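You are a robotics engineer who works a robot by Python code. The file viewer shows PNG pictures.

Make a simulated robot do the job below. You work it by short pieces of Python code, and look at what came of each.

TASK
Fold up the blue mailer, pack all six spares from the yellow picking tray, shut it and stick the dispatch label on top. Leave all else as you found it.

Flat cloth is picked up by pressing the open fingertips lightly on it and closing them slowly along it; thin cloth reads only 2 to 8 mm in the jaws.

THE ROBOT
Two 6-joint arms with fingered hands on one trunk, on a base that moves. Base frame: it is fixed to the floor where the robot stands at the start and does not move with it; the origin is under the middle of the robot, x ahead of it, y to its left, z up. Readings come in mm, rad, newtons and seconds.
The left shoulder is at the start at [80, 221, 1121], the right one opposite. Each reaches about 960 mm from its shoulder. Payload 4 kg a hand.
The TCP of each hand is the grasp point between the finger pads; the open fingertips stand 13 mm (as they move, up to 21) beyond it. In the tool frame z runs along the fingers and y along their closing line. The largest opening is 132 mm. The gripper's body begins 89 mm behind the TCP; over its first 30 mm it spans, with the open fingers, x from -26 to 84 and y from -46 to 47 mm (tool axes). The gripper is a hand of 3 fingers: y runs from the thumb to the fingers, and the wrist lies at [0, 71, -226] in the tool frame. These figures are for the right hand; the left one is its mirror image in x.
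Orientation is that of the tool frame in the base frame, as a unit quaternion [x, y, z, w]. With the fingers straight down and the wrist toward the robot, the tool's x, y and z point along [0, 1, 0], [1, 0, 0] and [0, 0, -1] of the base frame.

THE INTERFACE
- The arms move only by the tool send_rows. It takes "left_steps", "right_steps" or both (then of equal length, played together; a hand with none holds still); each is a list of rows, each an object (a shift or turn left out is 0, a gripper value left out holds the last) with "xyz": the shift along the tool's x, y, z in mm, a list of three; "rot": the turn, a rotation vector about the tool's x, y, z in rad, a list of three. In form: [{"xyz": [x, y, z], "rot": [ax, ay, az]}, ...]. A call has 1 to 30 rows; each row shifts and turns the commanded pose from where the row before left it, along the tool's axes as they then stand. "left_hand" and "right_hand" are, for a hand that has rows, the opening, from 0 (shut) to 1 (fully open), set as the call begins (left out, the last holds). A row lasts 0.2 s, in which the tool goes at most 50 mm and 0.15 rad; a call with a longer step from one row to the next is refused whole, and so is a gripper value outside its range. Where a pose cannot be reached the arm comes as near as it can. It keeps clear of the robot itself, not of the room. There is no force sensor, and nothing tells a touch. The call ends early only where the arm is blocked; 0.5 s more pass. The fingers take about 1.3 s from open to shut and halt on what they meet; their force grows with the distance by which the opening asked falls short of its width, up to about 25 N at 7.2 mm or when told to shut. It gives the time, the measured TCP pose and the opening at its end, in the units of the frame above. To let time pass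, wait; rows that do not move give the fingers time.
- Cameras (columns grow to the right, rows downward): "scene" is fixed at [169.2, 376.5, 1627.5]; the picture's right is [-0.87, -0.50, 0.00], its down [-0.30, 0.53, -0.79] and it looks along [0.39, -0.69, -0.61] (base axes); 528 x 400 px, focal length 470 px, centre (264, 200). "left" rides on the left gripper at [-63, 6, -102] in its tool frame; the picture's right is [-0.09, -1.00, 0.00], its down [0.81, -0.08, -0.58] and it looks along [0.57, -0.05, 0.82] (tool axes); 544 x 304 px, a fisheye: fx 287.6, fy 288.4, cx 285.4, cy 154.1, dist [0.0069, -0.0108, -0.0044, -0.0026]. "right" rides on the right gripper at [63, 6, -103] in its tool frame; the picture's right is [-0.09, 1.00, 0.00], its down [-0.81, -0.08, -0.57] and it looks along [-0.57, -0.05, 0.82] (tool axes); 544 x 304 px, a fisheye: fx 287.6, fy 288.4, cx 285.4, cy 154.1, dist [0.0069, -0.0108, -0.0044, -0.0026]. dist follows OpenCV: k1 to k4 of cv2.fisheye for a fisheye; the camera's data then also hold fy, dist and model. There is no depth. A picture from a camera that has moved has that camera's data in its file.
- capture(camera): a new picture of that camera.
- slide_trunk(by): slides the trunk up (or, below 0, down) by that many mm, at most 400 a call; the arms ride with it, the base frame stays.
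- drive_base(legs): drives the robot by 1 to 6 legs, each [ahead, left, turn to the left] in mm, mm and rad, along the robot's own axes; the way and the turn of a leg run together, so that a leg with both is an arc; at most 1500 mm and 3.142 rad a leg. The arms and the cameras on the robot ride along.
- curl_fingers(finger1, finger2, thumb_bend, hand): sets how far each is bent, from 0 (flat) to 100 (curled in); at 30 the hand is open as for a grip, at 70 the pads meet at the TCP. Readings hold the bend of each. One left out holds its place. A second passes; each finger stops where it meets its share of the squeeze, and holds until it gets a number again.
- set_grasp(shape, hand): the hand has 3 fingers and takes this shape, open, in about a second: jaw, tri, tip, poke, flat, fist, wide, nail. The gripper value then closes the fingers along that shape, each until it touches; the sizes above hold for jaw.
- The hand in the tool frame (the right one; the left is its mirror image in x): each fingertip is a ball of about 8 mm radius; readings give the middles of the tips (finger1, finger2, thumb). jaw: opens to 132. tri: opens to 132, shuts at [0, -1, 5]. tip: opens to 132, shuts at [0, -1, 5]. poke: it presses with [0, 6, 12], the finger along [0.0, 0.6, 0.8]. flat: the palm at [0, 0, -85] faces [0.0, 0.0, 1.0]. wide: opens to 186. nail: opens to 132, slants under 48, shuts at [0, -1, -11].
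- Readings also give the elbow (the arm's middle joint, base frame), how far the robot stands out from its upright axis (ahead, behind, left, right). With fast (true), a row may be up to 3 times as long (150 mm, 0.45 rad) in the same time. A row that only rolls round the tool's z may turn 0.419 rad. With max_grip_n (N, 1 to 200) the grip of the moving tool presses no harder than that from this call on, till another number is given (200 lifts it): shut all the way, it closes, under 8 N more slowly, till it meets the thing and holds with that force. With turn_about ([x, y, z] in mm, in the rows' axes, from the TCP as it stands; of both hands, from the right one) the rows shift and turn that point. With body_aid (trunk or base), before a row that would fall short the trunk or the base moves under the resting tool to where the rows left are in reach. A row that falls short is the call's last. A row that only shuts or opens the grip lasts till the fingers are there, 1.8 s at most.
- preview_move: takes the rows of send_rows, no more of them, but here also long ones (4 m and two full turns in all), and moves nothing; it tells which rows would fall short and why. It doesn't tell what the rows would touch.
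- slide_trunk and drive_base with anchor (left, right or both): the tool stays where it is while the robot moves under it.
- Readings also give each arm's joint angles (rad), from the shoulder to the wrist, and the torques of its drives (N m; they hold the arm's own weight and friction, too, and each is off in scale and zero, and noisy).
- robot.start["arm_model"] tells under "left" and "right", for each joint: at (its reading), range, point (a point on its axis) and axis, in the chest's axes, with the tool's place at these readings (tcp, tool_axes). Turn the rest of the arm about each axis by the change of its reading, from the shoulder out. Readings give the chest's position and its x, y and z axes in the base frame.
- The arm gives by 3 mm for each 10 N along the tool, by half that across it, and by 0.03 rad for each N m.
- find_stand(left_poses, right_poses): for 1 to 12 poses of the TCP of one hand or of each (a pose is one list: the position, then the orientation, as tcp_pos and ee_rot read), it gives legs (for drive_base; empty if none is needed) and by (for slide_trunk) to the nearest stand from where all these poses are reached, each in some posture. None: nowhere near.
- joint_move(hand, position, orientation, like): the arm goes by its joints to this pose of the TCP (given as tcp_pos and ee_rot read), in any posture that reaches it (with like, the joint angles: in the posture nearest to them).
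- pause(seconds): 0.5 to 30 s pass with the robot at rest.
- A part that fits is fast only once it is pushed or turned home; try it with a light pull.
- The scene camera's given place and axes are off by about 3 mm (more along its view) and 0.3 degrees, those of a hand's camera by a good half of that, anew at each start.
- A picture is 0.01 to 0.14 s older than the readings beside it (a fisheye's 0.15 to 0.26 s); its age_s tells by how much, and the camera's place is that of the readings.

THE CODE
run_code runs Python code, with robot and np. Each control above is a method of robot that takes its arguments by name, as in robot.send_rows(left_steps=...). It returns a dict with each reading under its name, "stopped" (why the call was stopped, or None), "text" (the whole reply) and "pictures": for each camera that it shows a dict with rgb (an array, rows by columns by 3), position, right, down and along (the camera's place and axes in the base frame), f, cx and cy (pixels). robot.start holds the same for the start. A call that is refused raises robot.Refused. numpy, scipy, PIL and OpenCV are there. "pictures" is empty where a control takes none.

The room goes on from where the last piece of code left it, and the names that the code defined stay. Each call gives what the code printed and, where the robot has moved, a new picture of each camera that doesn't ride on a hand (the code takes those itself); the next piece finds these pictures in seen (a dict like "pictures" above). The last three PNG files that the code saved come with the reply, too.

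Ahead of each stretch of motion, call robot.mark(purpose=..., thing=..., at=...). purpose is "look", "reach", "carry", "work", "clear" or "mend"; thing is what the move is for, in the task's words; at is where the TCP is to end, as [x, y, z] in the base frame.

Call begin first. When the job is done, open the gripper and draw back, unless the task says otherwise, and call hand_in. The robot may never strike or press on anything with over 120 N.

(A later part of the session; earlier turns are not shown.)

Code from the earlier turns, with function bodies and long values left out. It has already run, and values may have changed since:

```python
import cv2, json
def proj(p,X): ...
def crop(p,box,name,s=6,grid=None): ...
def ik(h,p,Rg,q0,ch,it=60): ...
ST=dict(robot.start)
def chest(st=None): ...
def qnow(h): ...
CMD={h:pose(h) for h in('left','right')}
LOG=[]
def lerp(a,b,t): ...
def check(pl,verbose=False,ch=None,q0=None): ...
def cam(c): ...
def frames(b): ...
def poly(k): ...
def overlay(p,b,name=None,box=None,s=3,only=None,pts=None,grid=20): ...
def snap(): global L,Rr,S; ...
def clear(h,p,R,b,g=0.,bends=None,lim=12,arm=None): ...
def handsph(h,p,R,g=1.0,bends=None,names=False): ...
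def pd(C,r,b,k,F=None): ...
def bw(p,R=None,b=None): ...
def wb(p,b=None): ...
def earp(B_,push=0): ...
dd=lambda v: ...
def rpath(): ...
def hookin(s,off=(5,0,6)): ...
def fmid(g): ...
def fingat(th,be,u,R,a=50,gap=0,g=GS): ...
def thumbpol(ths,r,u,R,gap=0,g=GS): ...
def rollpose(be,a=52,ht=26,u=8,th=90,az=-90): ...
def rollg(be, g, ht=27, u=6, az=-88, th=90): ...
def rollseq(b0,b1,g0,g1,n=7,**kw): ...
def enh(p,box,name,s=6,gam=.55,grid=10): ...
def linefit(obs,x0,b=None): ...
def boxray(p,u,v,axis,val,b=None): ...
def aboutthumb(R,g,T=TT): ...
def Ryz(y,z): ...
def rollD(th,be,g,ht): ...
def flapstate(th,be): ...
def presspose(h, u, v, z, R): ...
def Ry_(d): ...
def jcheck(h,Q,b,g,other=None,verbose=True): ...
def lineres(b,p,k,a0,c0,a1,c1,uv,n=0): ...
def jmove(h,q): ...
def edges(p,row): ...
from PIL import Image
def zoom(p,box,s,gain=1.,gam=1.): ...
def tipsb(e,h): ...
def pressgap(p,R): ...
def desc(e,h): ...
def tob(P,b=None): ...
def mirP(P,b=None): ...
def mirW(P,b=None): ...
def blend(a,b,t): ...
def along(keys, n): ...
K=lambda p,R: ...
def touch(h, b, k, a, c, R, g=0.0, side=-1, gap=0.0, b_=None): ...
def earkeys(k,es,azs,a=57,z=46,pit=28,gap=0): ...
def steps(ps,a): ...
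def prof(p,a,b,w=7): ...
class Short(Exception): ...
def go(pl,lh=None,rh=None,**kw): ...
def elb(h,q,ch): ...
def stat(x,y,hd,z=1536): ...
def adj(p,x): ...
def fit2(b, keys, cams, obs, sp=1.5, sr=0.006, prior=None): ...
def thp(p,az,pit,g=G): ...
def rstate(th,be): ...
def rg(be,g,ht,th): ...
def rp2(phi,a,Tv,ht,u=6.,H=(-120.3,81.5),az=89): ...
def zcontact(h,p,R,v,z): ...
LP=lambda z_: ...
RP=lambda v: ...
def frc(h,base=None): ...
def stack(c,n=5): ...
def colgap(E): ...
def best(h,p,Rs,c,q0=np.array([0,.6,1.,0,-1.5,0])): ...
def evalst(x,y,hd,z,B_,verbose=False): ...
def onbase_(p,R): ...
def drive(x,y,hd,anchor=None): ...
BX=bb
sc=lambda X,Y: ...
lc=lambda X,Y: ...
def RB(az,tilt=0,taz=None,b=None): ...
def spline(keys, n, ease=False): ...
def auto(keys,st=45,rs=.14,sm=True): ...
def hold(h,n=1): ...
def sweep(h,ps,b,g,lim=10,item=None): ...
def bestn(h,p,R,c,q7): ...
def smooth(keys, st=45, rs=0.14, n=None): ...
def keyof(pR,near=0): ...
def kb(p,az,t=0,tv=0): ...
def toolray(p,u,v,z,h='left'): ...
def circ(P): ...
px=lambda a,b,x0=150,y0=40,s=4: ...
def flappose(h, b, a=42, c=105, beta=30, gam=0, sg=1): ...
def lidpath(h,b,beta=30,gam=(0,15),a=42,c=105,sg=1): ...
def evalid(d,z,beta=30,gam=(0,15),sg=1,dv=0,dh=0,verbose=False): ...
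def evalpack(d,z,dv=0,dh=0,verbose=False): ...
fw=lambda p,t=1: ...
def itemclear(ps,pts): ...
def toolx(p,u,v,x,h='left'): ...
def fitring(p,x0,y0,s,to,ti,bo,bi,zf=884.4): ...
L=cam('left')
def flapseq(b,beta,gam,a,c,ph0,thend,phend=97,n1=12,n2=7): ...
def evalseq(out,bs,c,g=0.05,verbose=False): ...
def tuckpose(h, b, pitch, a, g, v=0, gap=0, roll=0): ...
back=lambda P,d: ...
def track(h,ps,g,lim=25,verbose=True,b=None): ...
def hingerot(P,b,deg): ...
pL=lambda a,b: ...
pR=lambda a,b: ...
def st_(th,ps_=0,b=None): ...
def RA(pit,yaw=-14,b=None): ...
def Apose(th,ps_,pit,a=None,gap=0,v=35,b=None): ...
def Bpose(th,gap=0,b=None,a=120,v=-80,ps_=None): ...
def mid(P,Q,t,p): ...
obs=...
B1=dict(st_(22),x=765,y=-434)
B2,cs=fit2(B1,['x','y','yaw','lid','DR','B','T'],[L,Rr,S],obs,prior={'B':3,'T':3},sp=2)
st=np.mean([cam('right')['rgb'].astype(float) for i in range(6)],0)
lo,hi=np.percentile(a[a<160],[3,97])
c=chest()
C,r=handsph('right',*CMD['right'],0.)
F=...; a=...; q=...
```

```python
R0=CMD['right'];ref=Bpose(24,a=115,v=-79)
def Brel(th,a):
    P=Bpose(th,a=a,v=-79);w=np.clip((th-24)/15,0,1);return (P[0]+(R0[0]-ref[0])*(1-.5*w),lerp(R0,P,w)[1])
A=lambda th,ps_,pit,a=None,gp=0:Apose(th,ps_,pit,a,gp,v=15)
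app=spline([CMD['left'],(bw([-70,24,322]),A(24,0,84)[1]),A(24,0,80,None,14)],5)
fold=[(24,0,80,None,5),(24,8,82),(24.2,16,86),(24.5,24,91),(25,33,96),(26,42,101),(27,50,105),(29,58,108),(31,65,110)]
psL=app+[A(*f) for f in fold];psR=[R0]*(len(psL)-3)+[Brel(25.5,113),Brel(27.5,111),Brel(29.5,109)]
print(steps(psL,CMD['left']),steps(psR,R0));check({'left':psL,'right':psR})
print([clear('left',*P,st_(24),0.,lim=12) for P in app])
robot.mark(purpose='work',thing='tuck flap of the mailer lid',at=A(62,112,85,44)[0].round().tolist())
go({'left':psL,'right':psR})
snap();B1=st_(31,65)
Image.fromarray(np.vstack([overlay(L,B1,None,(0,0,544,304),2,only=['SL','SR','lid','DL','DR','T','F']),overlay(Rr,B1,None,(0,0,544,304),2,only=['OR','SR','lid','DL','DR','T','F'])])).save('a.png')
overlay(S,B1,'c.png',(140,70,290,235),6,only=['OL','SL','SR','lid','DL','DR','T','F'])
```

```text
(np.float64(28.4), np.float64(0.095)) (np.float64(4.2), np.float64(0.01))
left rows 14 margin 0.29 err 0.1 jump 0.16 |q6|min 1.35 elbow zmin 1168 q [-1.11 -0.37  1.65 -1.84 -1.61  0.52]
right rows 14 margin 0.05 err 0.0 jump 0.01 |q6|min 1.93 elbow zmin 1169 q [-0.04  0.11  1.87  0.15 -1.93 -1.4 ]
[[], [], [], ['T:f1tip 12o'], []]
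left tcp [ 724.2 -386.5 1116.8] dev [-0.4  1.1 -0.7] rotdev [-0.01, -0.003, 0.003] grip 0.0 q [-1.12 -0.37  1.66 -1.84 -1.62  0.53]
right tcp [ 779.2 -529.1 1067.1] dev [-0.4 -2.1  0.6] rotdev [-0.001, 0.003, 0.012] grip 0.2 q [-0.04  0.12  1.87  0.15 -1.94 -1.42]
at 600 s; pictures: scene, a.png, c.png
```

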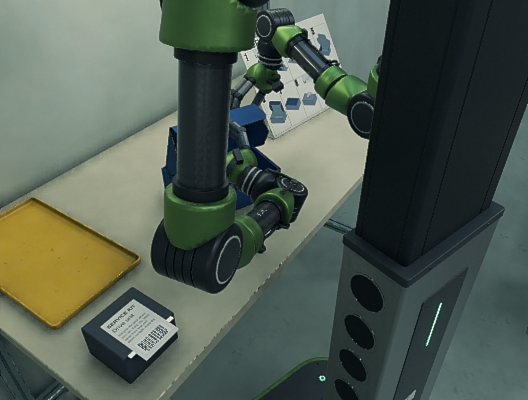

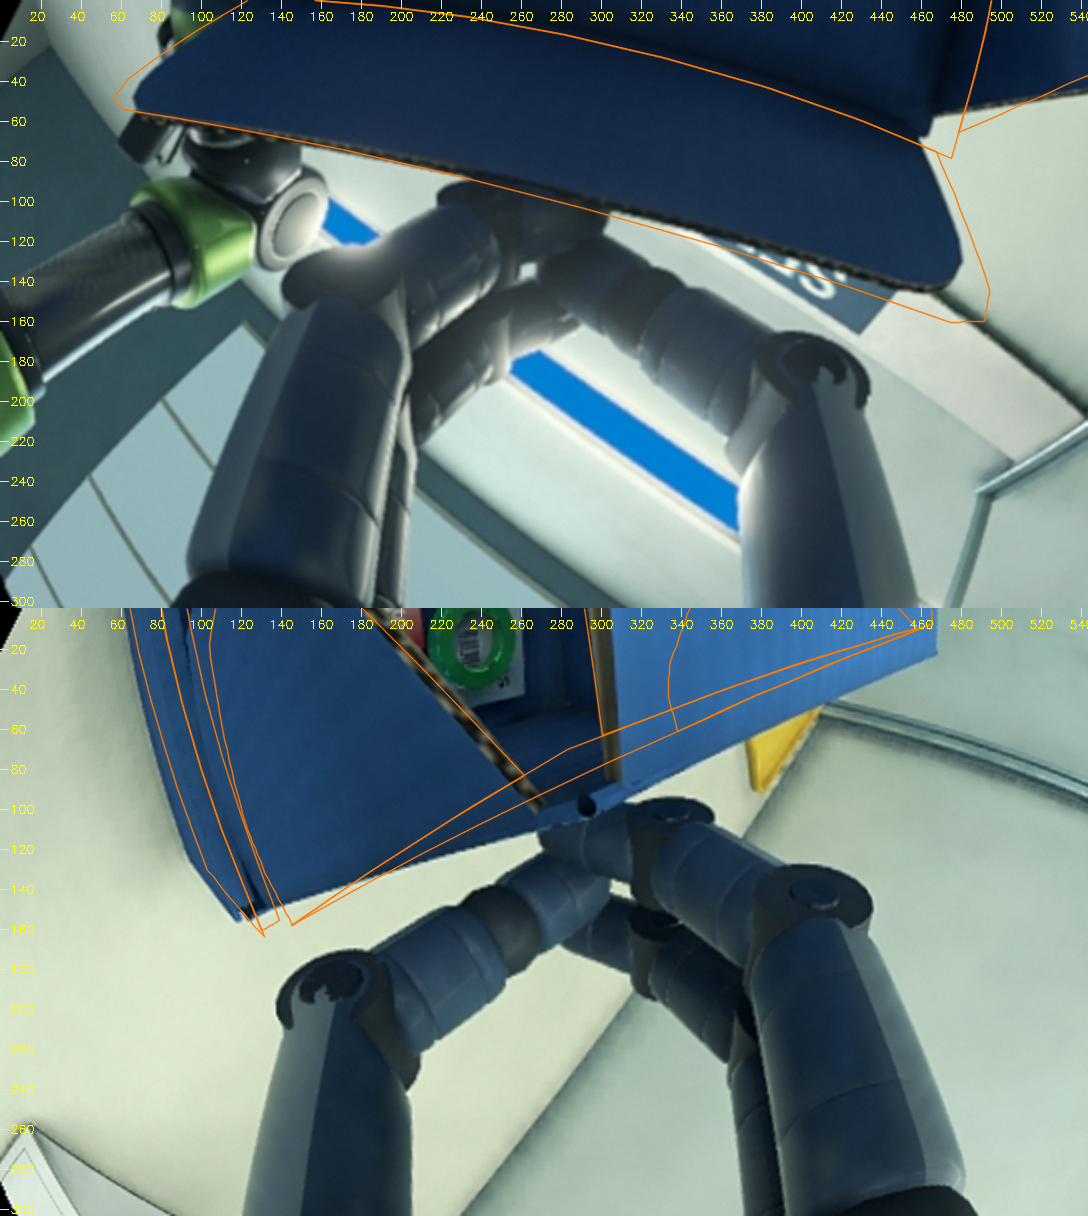

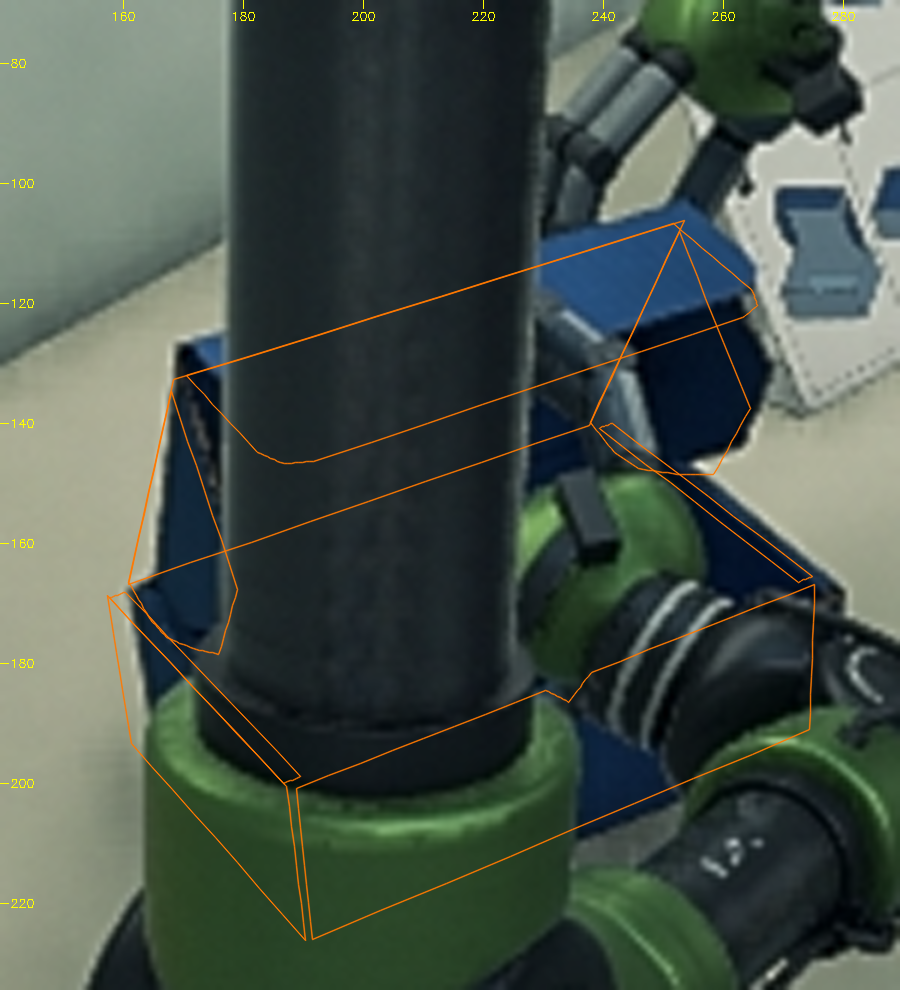

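```python
obs=[(1,'OR',79.5,81.5,-1.2,117.5,156),(1,'OR',0,81.5,-1.2,94,125),(1,'lid',159,-117,0,293,98.5),(1,'DR',1,152,0,270,100),(1,'T',1,111,0,468,22),(1,'DR',35,137.7,0,230,50),
(0,'T',66.5,105,0,476,138),(0,'T',66.5,-105,0,67.5,51),(0,'lid',159,117,0,463,66),(2,'T',66.5,-105,0,264.5,116),(2,'DR',70,123.5,0,268.3,130.5),(2,'lid',160,117,0,168.7,127),(2,'lid',160,-117,0,253.5,103),(2,'OL',79.5,-81.5,-1.2,161.3,170),(2,'OR',79.5,-81.5,-1.2,280.3,168)]
obs=[o_ for o_ in obs if o_[1:3]!=('DR',35)]
B1=dict(st_(24,70),x=765,y=-436)
B2,cs=fit2(B1,['x','y','yaw','lid','DR','B','T','pitch'],[L,Rr,S],obs,prior={'B':3,'pitch':3},sp=2)
Image.fromarray(np.vstack([overlay(cs[0],B2,None,(0,0,544,304),2,only=['lid','DL','DR','T']),overlay(cs[1],B2,None,(0,0,544,304),2,only=['OR','SR','SL','base','lid','DL','DR','T'])])).save('a.png')
overlay(cs[2],B2,'c.png',(140,70,290,235),6,only=['OL','SL','SR','lid','DL','DR','T','F'])
print(ST['left_joint torques'],ST['right_joint torques'],ST['left_fingertips'],ST['right_fingertips'])
```

```text
{'x': 769.3, 'y': -435.0, 'yaw': -27.6, 'lid': 27.7, 'DR': 80.6, 'B': 88.2, 'T': 68.9, 'pitch': -0.3} res [0.5 1.  0.2 0.3 0.6 0.3 0.2 0.3 1.  1.1 1.1 1.5 2.4 1.1] cam [[-0.125, 0.448, 1.631, 0.001, -0.003, 0.003], [0.02, -0.785, 1.44, 0.004, 0.001, -0.001], [0.103, 0.296, -0.029, 0.003, -0.005, 0.001]]
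[0.26, 0.0, 0.65, 5.54, -0.32, -0.28, -0.18] [-2.98, 9.68, -0.53, 5.19, 0.27, -0.18, -0.27] [[-12.0, 1.8, 4.3], [12.7, 3.0, 3.7], [-0.1, 0.4, 0.6]] [[11.4, 1.3, 3.1], [-13.0, -0.2, 3.0], [-0.8, -0.5, 0.2]]
at 600 s; pictures: a.png, c.png
```

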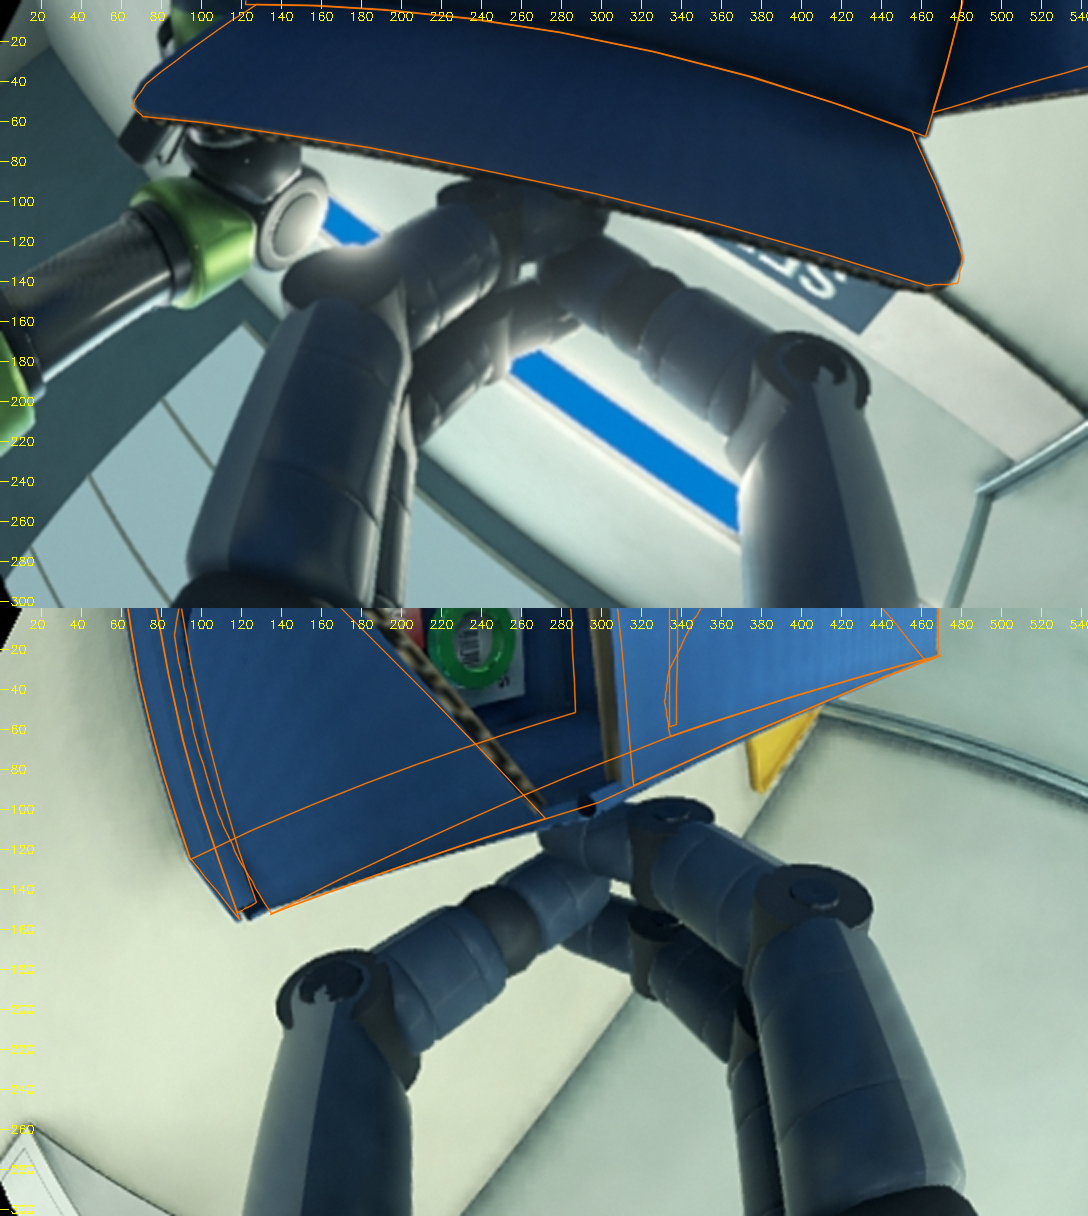

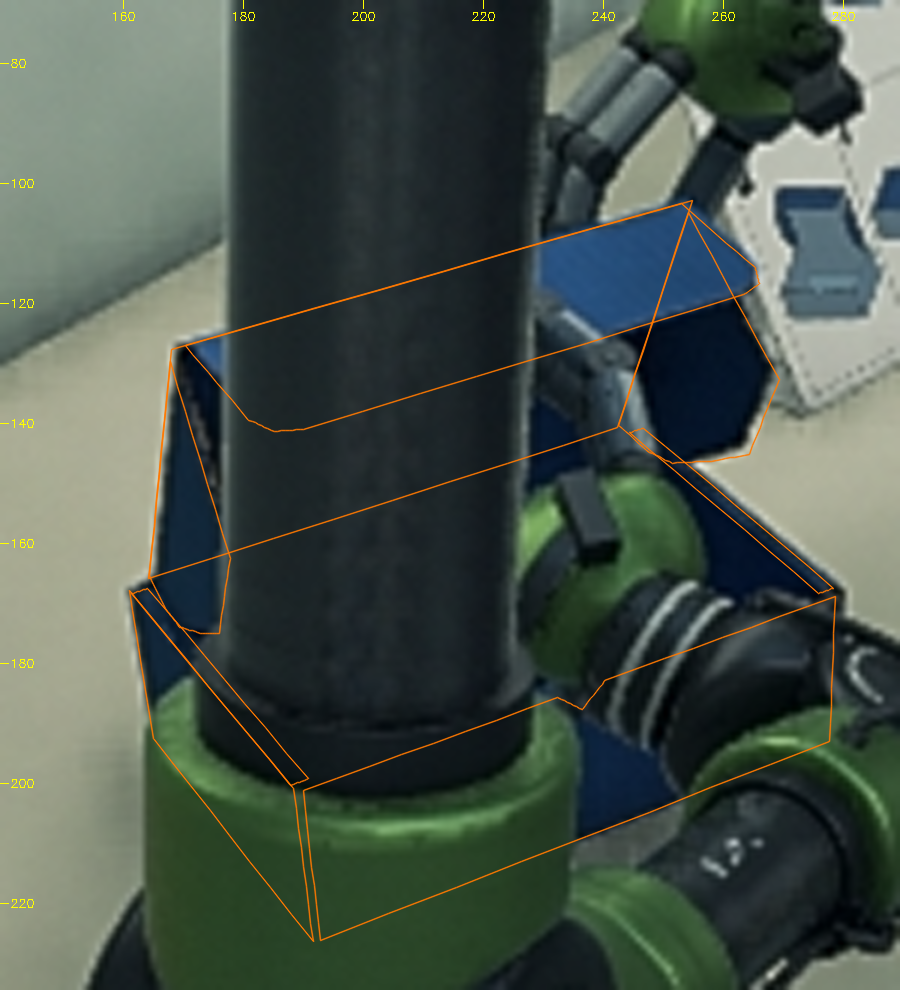

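```python
for l in LOG[-8:]:print(l.get('time'),l['left_joint torques'],l['right_joint torques'])
crop(dict(Rr,rgb=(np.clip(Rr['rgb']/255.*2.2,0,1)**.9*255).astype(np.uint8)),(55,0,185,165),'a.png',7,20)
crop(dict(S,rgb=(np.clip(S['rgb']/255.*2.2,0,1)**.8*255).astype(np.uint8)),(235,115,290,175),'c.png',16,10)
```

```text
567.2 [0.83, 10.97, 0.86, 7.07, 0.35, 0.59, 0.0] [-3.03, 12.56, -0.6, 6.87, 0.25, 0.88, 0.09]
569.9 [0.87, 12.51, 0.56, 8.47, 0.16, 0.76, 0.04] [-2.33, 13.95, -0.7, 8.04, 0.3, 0.89, 0.11]
573.8 [-0.43, 11.14, 1.12, 7.35, 0.01, 0.68, 0.22] [-4.24, 11.17, -0.66, 6.94, 0.11, 0.66, 0.06]
575.9 [-1.57, 1.42, 1.04, 6.5, -0.2, 0.79, -0.09] [-3.8, 3.95, -0.61, 7.06, -0.49, 1.33, 0.13]
577.5 [-0.23, 1.44, 0.95, 6.34, -0.9, 0.73, -0.05] [-4.25, 3.27, -0.6, 6.78, -1.1, 0.79, 0.13]
579.7 [0.84, 0.52, 0.81, 6.8, -1.02, -0.16, 0.13] [-2.18, 2.02, -0.7, 6.3, -0.92, 0.19, 0.17]
585.0 [0.14, -0.26, 1.08, 7.5, -1.19, -0.1, 0.07] [-2.96, 10.83, -0.63, 5.57, 0.23, -0.14, -0.24]
597.4 [0.26, 0.0, 0.65, 5.54, -0.32, -0.28, -0.18] [-2.98, 9.68, -0.53, 5.19, 0.27, -0.18, -0.27]
at 600 s; pictures: a.png, c.png
```

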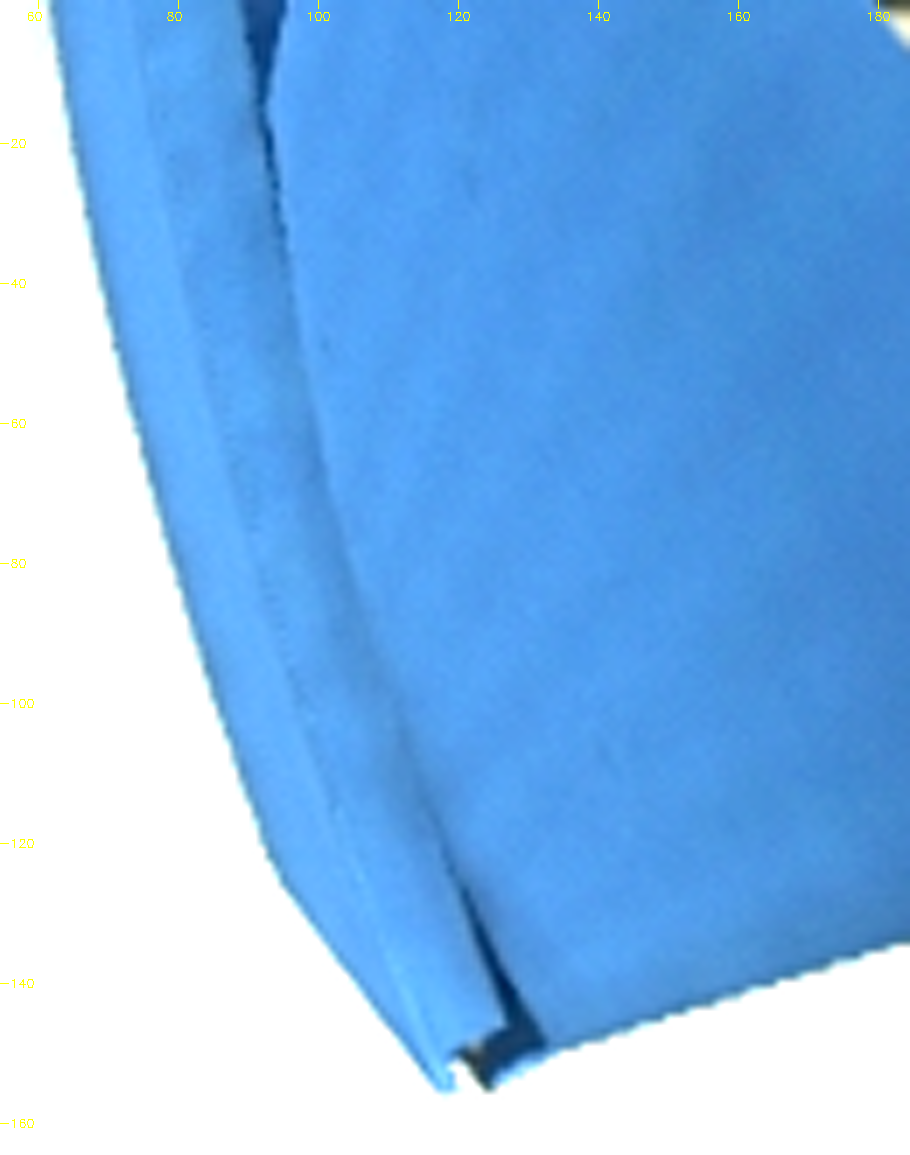

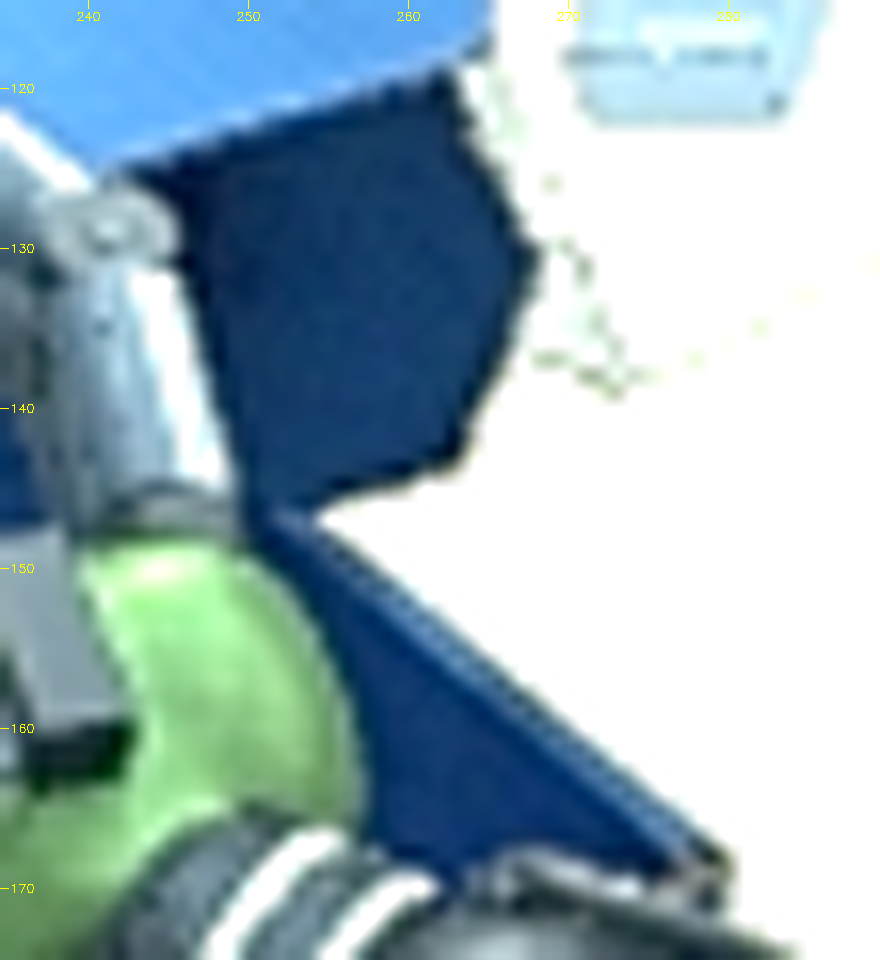

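```python
BX.update({k:float(B2[k]) for k in('x','y','yaw','B','lid','T')})
print(wb(CMD['left'][0]).round(1),wb(CMD['right'][0]).round(1));F=frames(BX);C,r=handsph('left',*CMD['left'],0.);print('A gap',pd(C,r,BX,'T',F).min())
def Aflat(th,ps_,a=4,v=12,yaw=-12): 
    bb=st_(th,ps_);o_,Rk=frames(bb)['T'];R=RA(th+ps_-3,yaw)
    p=o_+Rk@np.array([a,v,0.])-R@np.array([-12,3,4.]);F=frames(bb);C,r=handsph('left',p,R,0.);n=-Rk[:,2]
    for s in np.arange(60,-10,-.25):
        if pd(C+n*s,r,bb,'T',F).min()<=0: break
    return p+n*s,R
q=qnow('left')
for th,ps_ in((26,70),(31,72),(38,73),(45,72),(50,72)):
    P=Aflat(th,ps_);q,e=ik('left',*P,q,c);print(th,wb(P[0]).round(1),q.round(2),round(e),clear('left',*P,st_(th,ps_),0.,lim=20,arm=q))
P0=Aflat(26,70);psL=along([CMD['left'],P0],4)+[Aflat(27.5,70.5),Aflat(29,71),Aflat(31,72)]
for P in psL[:4]:C,r=handsph('left',*P,0.);print(pd(C,r,BX,'T').min() if False else pd(C,r,BX,'T',frames(BX)).min().round(1),end=' ')
```

```text
[-61.6  21.2 234.7] [ 51.8 -76.7 183.7]
A gap -2.681293312700311
26 [  5.8  15.9 243.8] [-0.93 -0.34  1.85 -1.62 -1.31  0.1 ] 0 ['lid:f1tip 1i', 'T:f1m -0o']
31 [ -8.8  16.2 235.6] [-0.97 -0.34  1.75 -1.74 -1.38  0.3 ] 0 ['lid:f1tip 1i', 'T:f1tip -0o']
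38 [-27.4  16.5 222.7] [-1.01 -0.31  1.6  -1.85 -1.49  0.52] 0 ['lid:f1tip 1i', 'T:f1tip -0o']
45 [-43.9  16.7 208.4] [-1.04 -0.28  1.45 -1.9  -1.59  0.69] 0 ['F:cam 20o', 'lid:f1tip 1i', 'T:f1tip -0o']
50 [-54.6  16.9 196.6] [-1.05 -0.23  1.32 -1.94 -1.68  0.82] 0 ['F:cam 12o', 'lid:f1tip 1i', 'T:f1tip -0o']
-6.1 -6.6 -4.9 -1.1
at 600 s; pictures: none, as the robot has not moved
```

```python
def settle(h,P,bb,k_,gap):
    F=frames(bb);C,r=handsph(h,*P,0.);n=-F[k_][1][:,2]
    for s in np.arange(30,-20,-.2):
        if pd(C+n*s,r,bb,k_,F).min()<=gap: break
    return P[0]+n*s,P[1]
G=-2.5
psL=[settle('left',P,st_(26,69.5),'T',G) for P in along([CMD['left'],Aflat(26,70,8)],4)]+[settle('left',Aflat(th,p_,7),st_(th,p_),'T',G) for th,p_ in((27.5,70.5),(29,71),(31,72))]
print([wb(P[0]).round(1).tolist() for P in psL],steps(psL,CMD['left']))
go({'left':psL});print(ST['left_joint torques'],ST['right_joint torques'])
snap();B1=st_(31,72)
Image.fromarray(np.vstack([overlay(L,B1,None,(0,0,544,304),2,only=['SL','SR','lid','DL','DR','T','F']),overlay(Rr,B1,None,(0,0,544,304),2,only=['OR','SR','lid','DL','DR','T','F'])])).save('a.png')
overlay(S,B1,'c.png',(140,70,290,235),6,only=['OL','SL','SR','lid','DL','DR','T','F'])
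```

```text
[[-46.0, 19.9, 239.3], [-30.1, 18.6, 241.7], [-14.2, 17.2, 242.4], [2.0, 15.9, 241.2], [-1.3, 16.0, 238.6], [-5.6, 16.1, 236.1], [-11.2, 16.2, 232.6]] (np.float64(16.3), np.float64(0.074))
left tcp [ 767.6 -415.2 1117.1] dev [0.7 0.2 1.7] rotdev [-0.008, 0.003, 0.002] grip 0.0 q [-0.98 -0.34  1.75 -1.74 -1.39  0.31]
[-1.31, -0.57, 0.57, 3.43, 0.24, 0.31, -0.57] [-2.58, 12.04, -0.64, 6.66, 0.28, 0.37, -0.02]
at 606 s; pictures: scene, a.png, c.png
```

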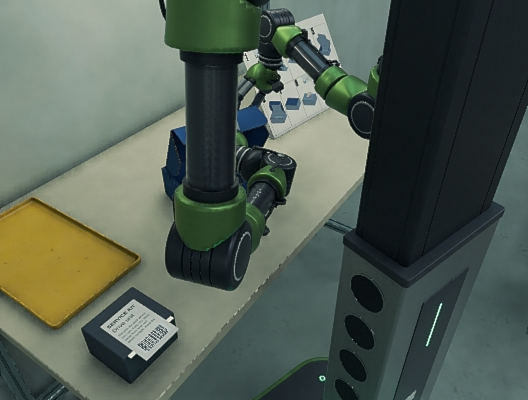

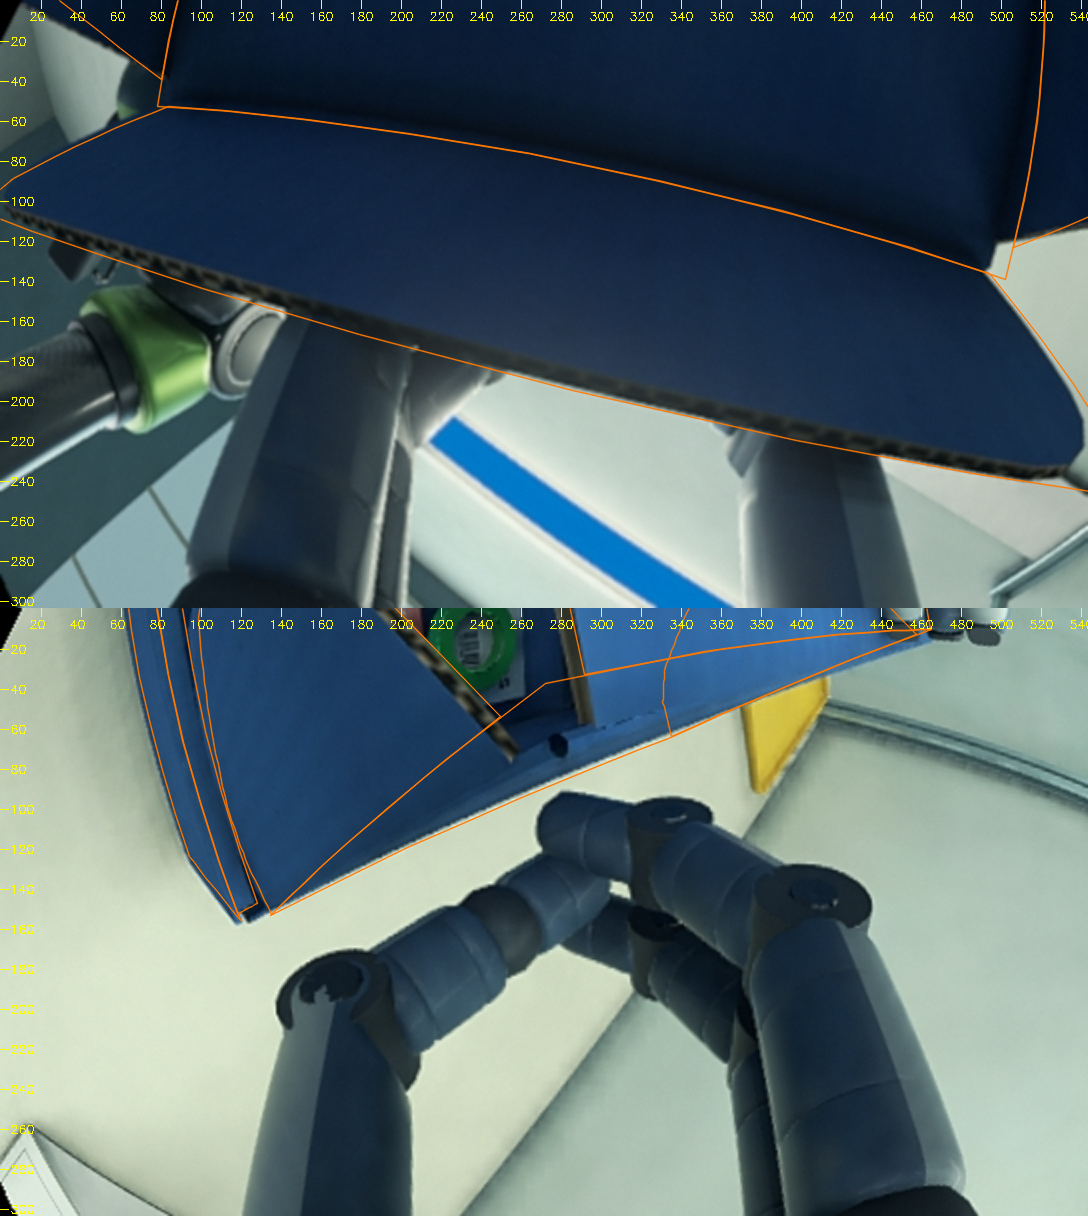

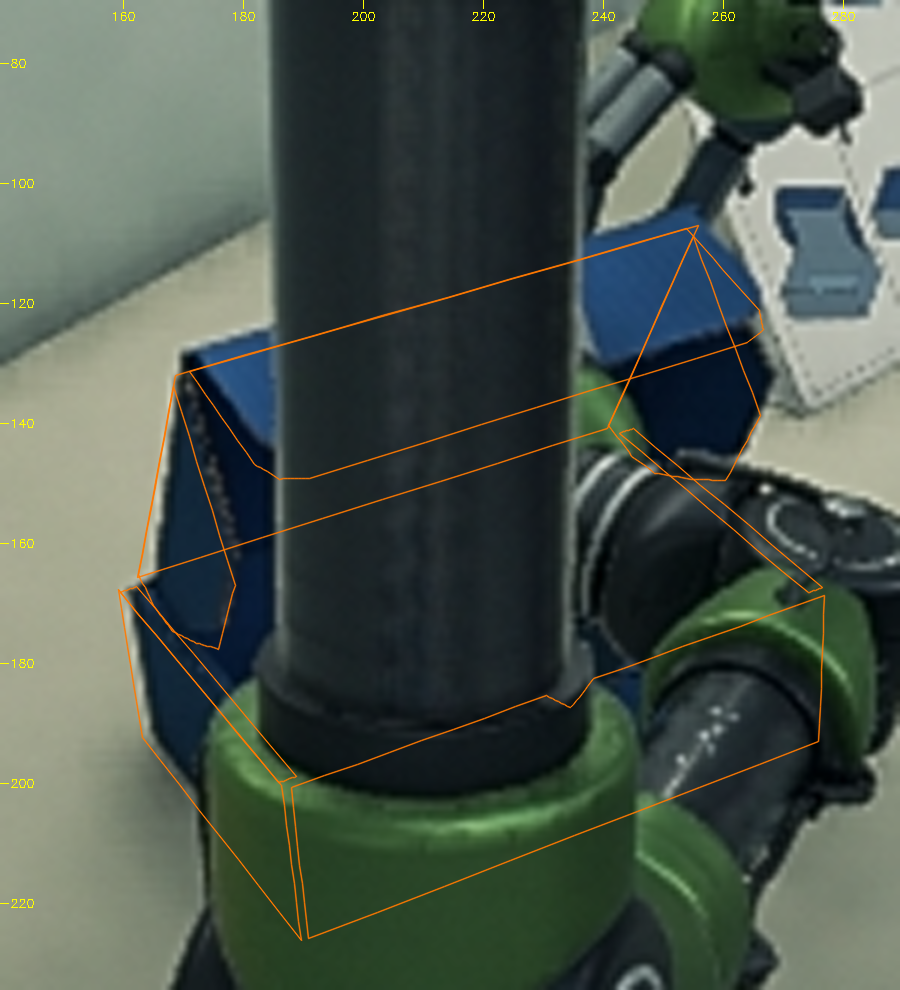

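```python
def Bp(th,gap=0,a=118,v=-76): return Bpose(th,gap+G,a=a,v=v,ps_=90)
def Ap(th,ps_,pit,a,v=13): return Apose(th,ps_,pit,a,G+.5,v=v)
seq=[(34,73,None,7),(37,73,None,7),(40,73,None,7),(43,73,None,8),(45,77,110,18),(47,82,106,29),(49,88,101,39),(51,95,96,44),(52.5,103,91,45),(54,110,88,45)]
psL=[settle('left',Aflat(th,p_,a),st_(th,p_),'T',G) if pit is None else Ap(th,p_,pit,a) for th,p_,pit,a in seq]
psR=[Bp(s[0],gp) for s,gp in zip(seq,(10,6,5,4,3,2,1,0,0,0))]
print(steps(psL,CMD['left']),steps(psR,CMD['right']));check({'left':psL,'right':psR})
for s,a,b_ in zip(seq,psL,psR):
    C1,r1=handsph('left',*a,0.);C2,r2=handsph('right',*b_,0.)
    print(s,wb(a[0]).round(),clear('left',*a,st_(*s[:2]),0.,lim=15),wb(b_[0]).round(),round((np.linalg.norm(C1[:,None]-C2[None],axis=2)-r1[:,None]-r2[None]).min()))
```

```text
(np.float64(17.0), np.float64(0.087)) (np.float64(15.5), np.float64(0.089))
left rows 10 margin 0.42 err 0.0 jump 0.11 |q6|min 1.43 elbow zmin 1166 q [-1.16 -0.4   1.66 -1.56 -1.5   0.29]
right rows 10 margin 0.04 err 0.0 jump 0.11 |q6|min 1.91 elbow zmin 1161 q [-0.11 -0.06  2.02  0.07 -1.91 -1.28]
(34, 73, None, 7) [-19.  16. 227.] ['lid:f1tip 1i', 'T:f1tip -3o'] [ 40. -78. 194.] 78
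(37, 73, None, 7) [-27.  16. 221.] ['lid:f1tip 1i', 'T:f1tip -3o'] [ 31. -78. 189.] 76
(40, 73, None, 7) [-34.  17. 215.] ['lid:f1tip 1i', 'T:f1tip -3o'] [ 24. -78. 185.] 76
(43, 73, None, 8) [-42.  17. 208.] ['lid:f1tip 2i', 'T:f1tip -3o'] [ 18. -78. 180.] 77
(45, 77, 110, 18) [-55.  19. 199.] ['lid:f1tip 12i', 'T:f1tip -2o'] [ 13. -78. 177.] 86
(47, 82, 106, 29) [-66.  19. 186.] ['T:f1tip -2o'] [  9. -78. 174.] 91
(49, 88, 101, 39) [-73.  19. 171.] ['T:f1tip -2o'] [  5. -78. 170.] 94
(51, 95, 96, 44) [-74.  18. 158.] ['T:f1tip -2o'] [  1. -78. 166.] 94
(52.5, 103, 91, 45) [-70.  18. 150.] ['T:f1tip -2o'] [ -1. -78. 164.] 89
(54, 110, 88, 45) [-66.  18. 144.] ['T:f1tip -2o'] [ -3. -78. 161.] 85
at 606 s; pictures: none, as the robot has not moved
```

```python
go({'left':psL,'right':psR});print(ST['left_joint torques'],ST['right_joint torques'])
snap();B1=st_(54,110)
Image.fromarray(np.vstack([overlay(L,B1,None,(0,0,544,304),2,only=['SL','SR','lid','DL','DR','T','F']),overlay(Rr,B1,None,(0,0,544,304),2,only=['OR','SR','lid','DL','DR','T','F'])])).save('a.png')
overlay(S,B1,'c.png',(140,70,290,235),6,only=['OL','SL','SR','lid','DL','DR','T','F'])
```

```text
left tcp [ 716.5 -386.  1027.6] dev [-3.   2.6  0.9] rotdev [-0.011, 0.001, 0.005] grip 0.0 q [-1.18 -0.41  1.66 -1.56 -1.52  0.3 ]
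right tcp [ 728.9 -503.7 1044.1] dev [-1.2 -1.1  0. ] rotdev [-0.001, -0.002, 0.005] grip 0.2 q [-0.1  -0.06  2.02  0.07 -1.92 -1.29]
[1.73, 0.59, 0.89, 5.92, -0.59, 0.03, -0.2] [-2.6, 8.28, -0.64, 6.65, 0.19, 0.38, -0.04]
at 614 s; pictures: scene, a.png, c.png
```

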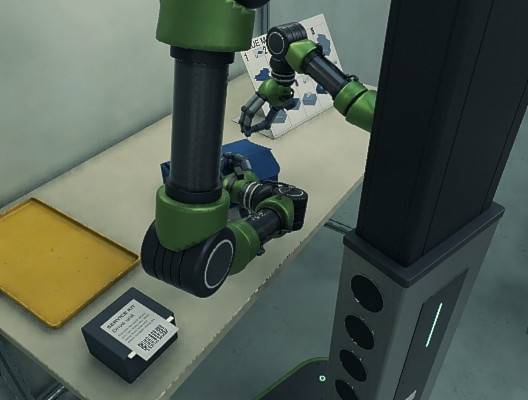

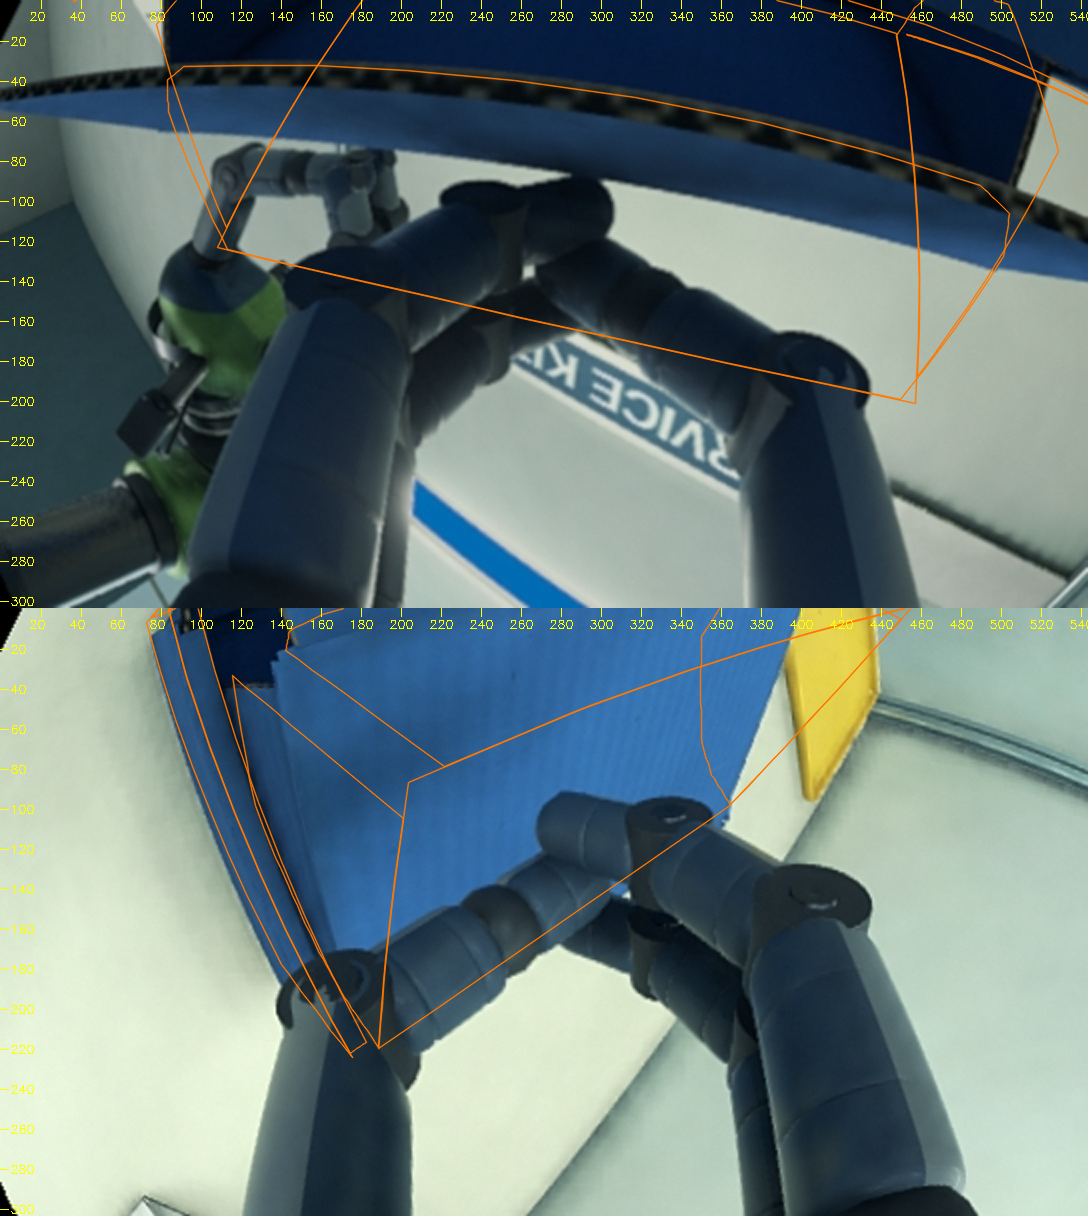

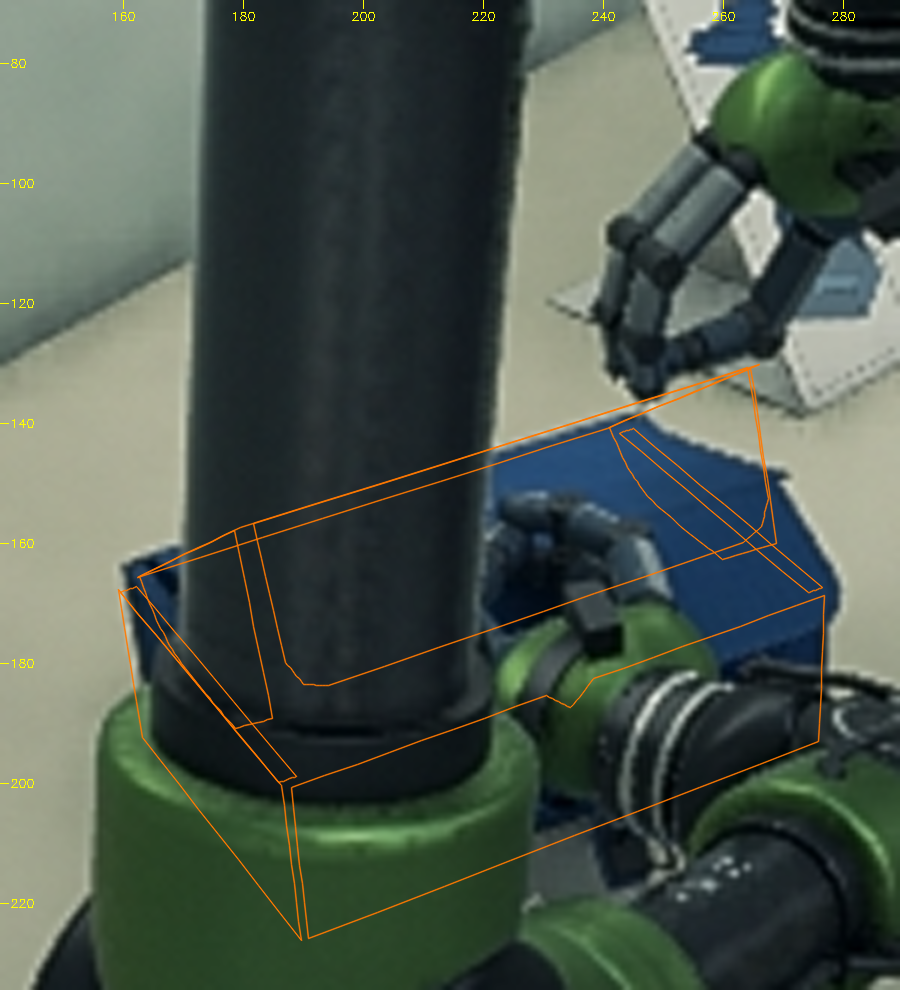

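```python
Image.fromarray(zoom(L,(0,0,544,160),2.6,2.5,.8)).save('a.png')
crop(dict(Rr,rgb=(np.clip(Rr['rgb']/255.*1.8,0,1)**.9*255).astype(np.uint8)),(60,0,420,200),'b.png',4,20)
crop(dict(S,rgb=(np.clip(S['rgb']/255.*2.2,0,1)**.8*255).astype(np.uint8)),(150,125,290,220),'c.png',9,10)
```

```text
at 614 s; pictures: a.png, b.png, c.png
```

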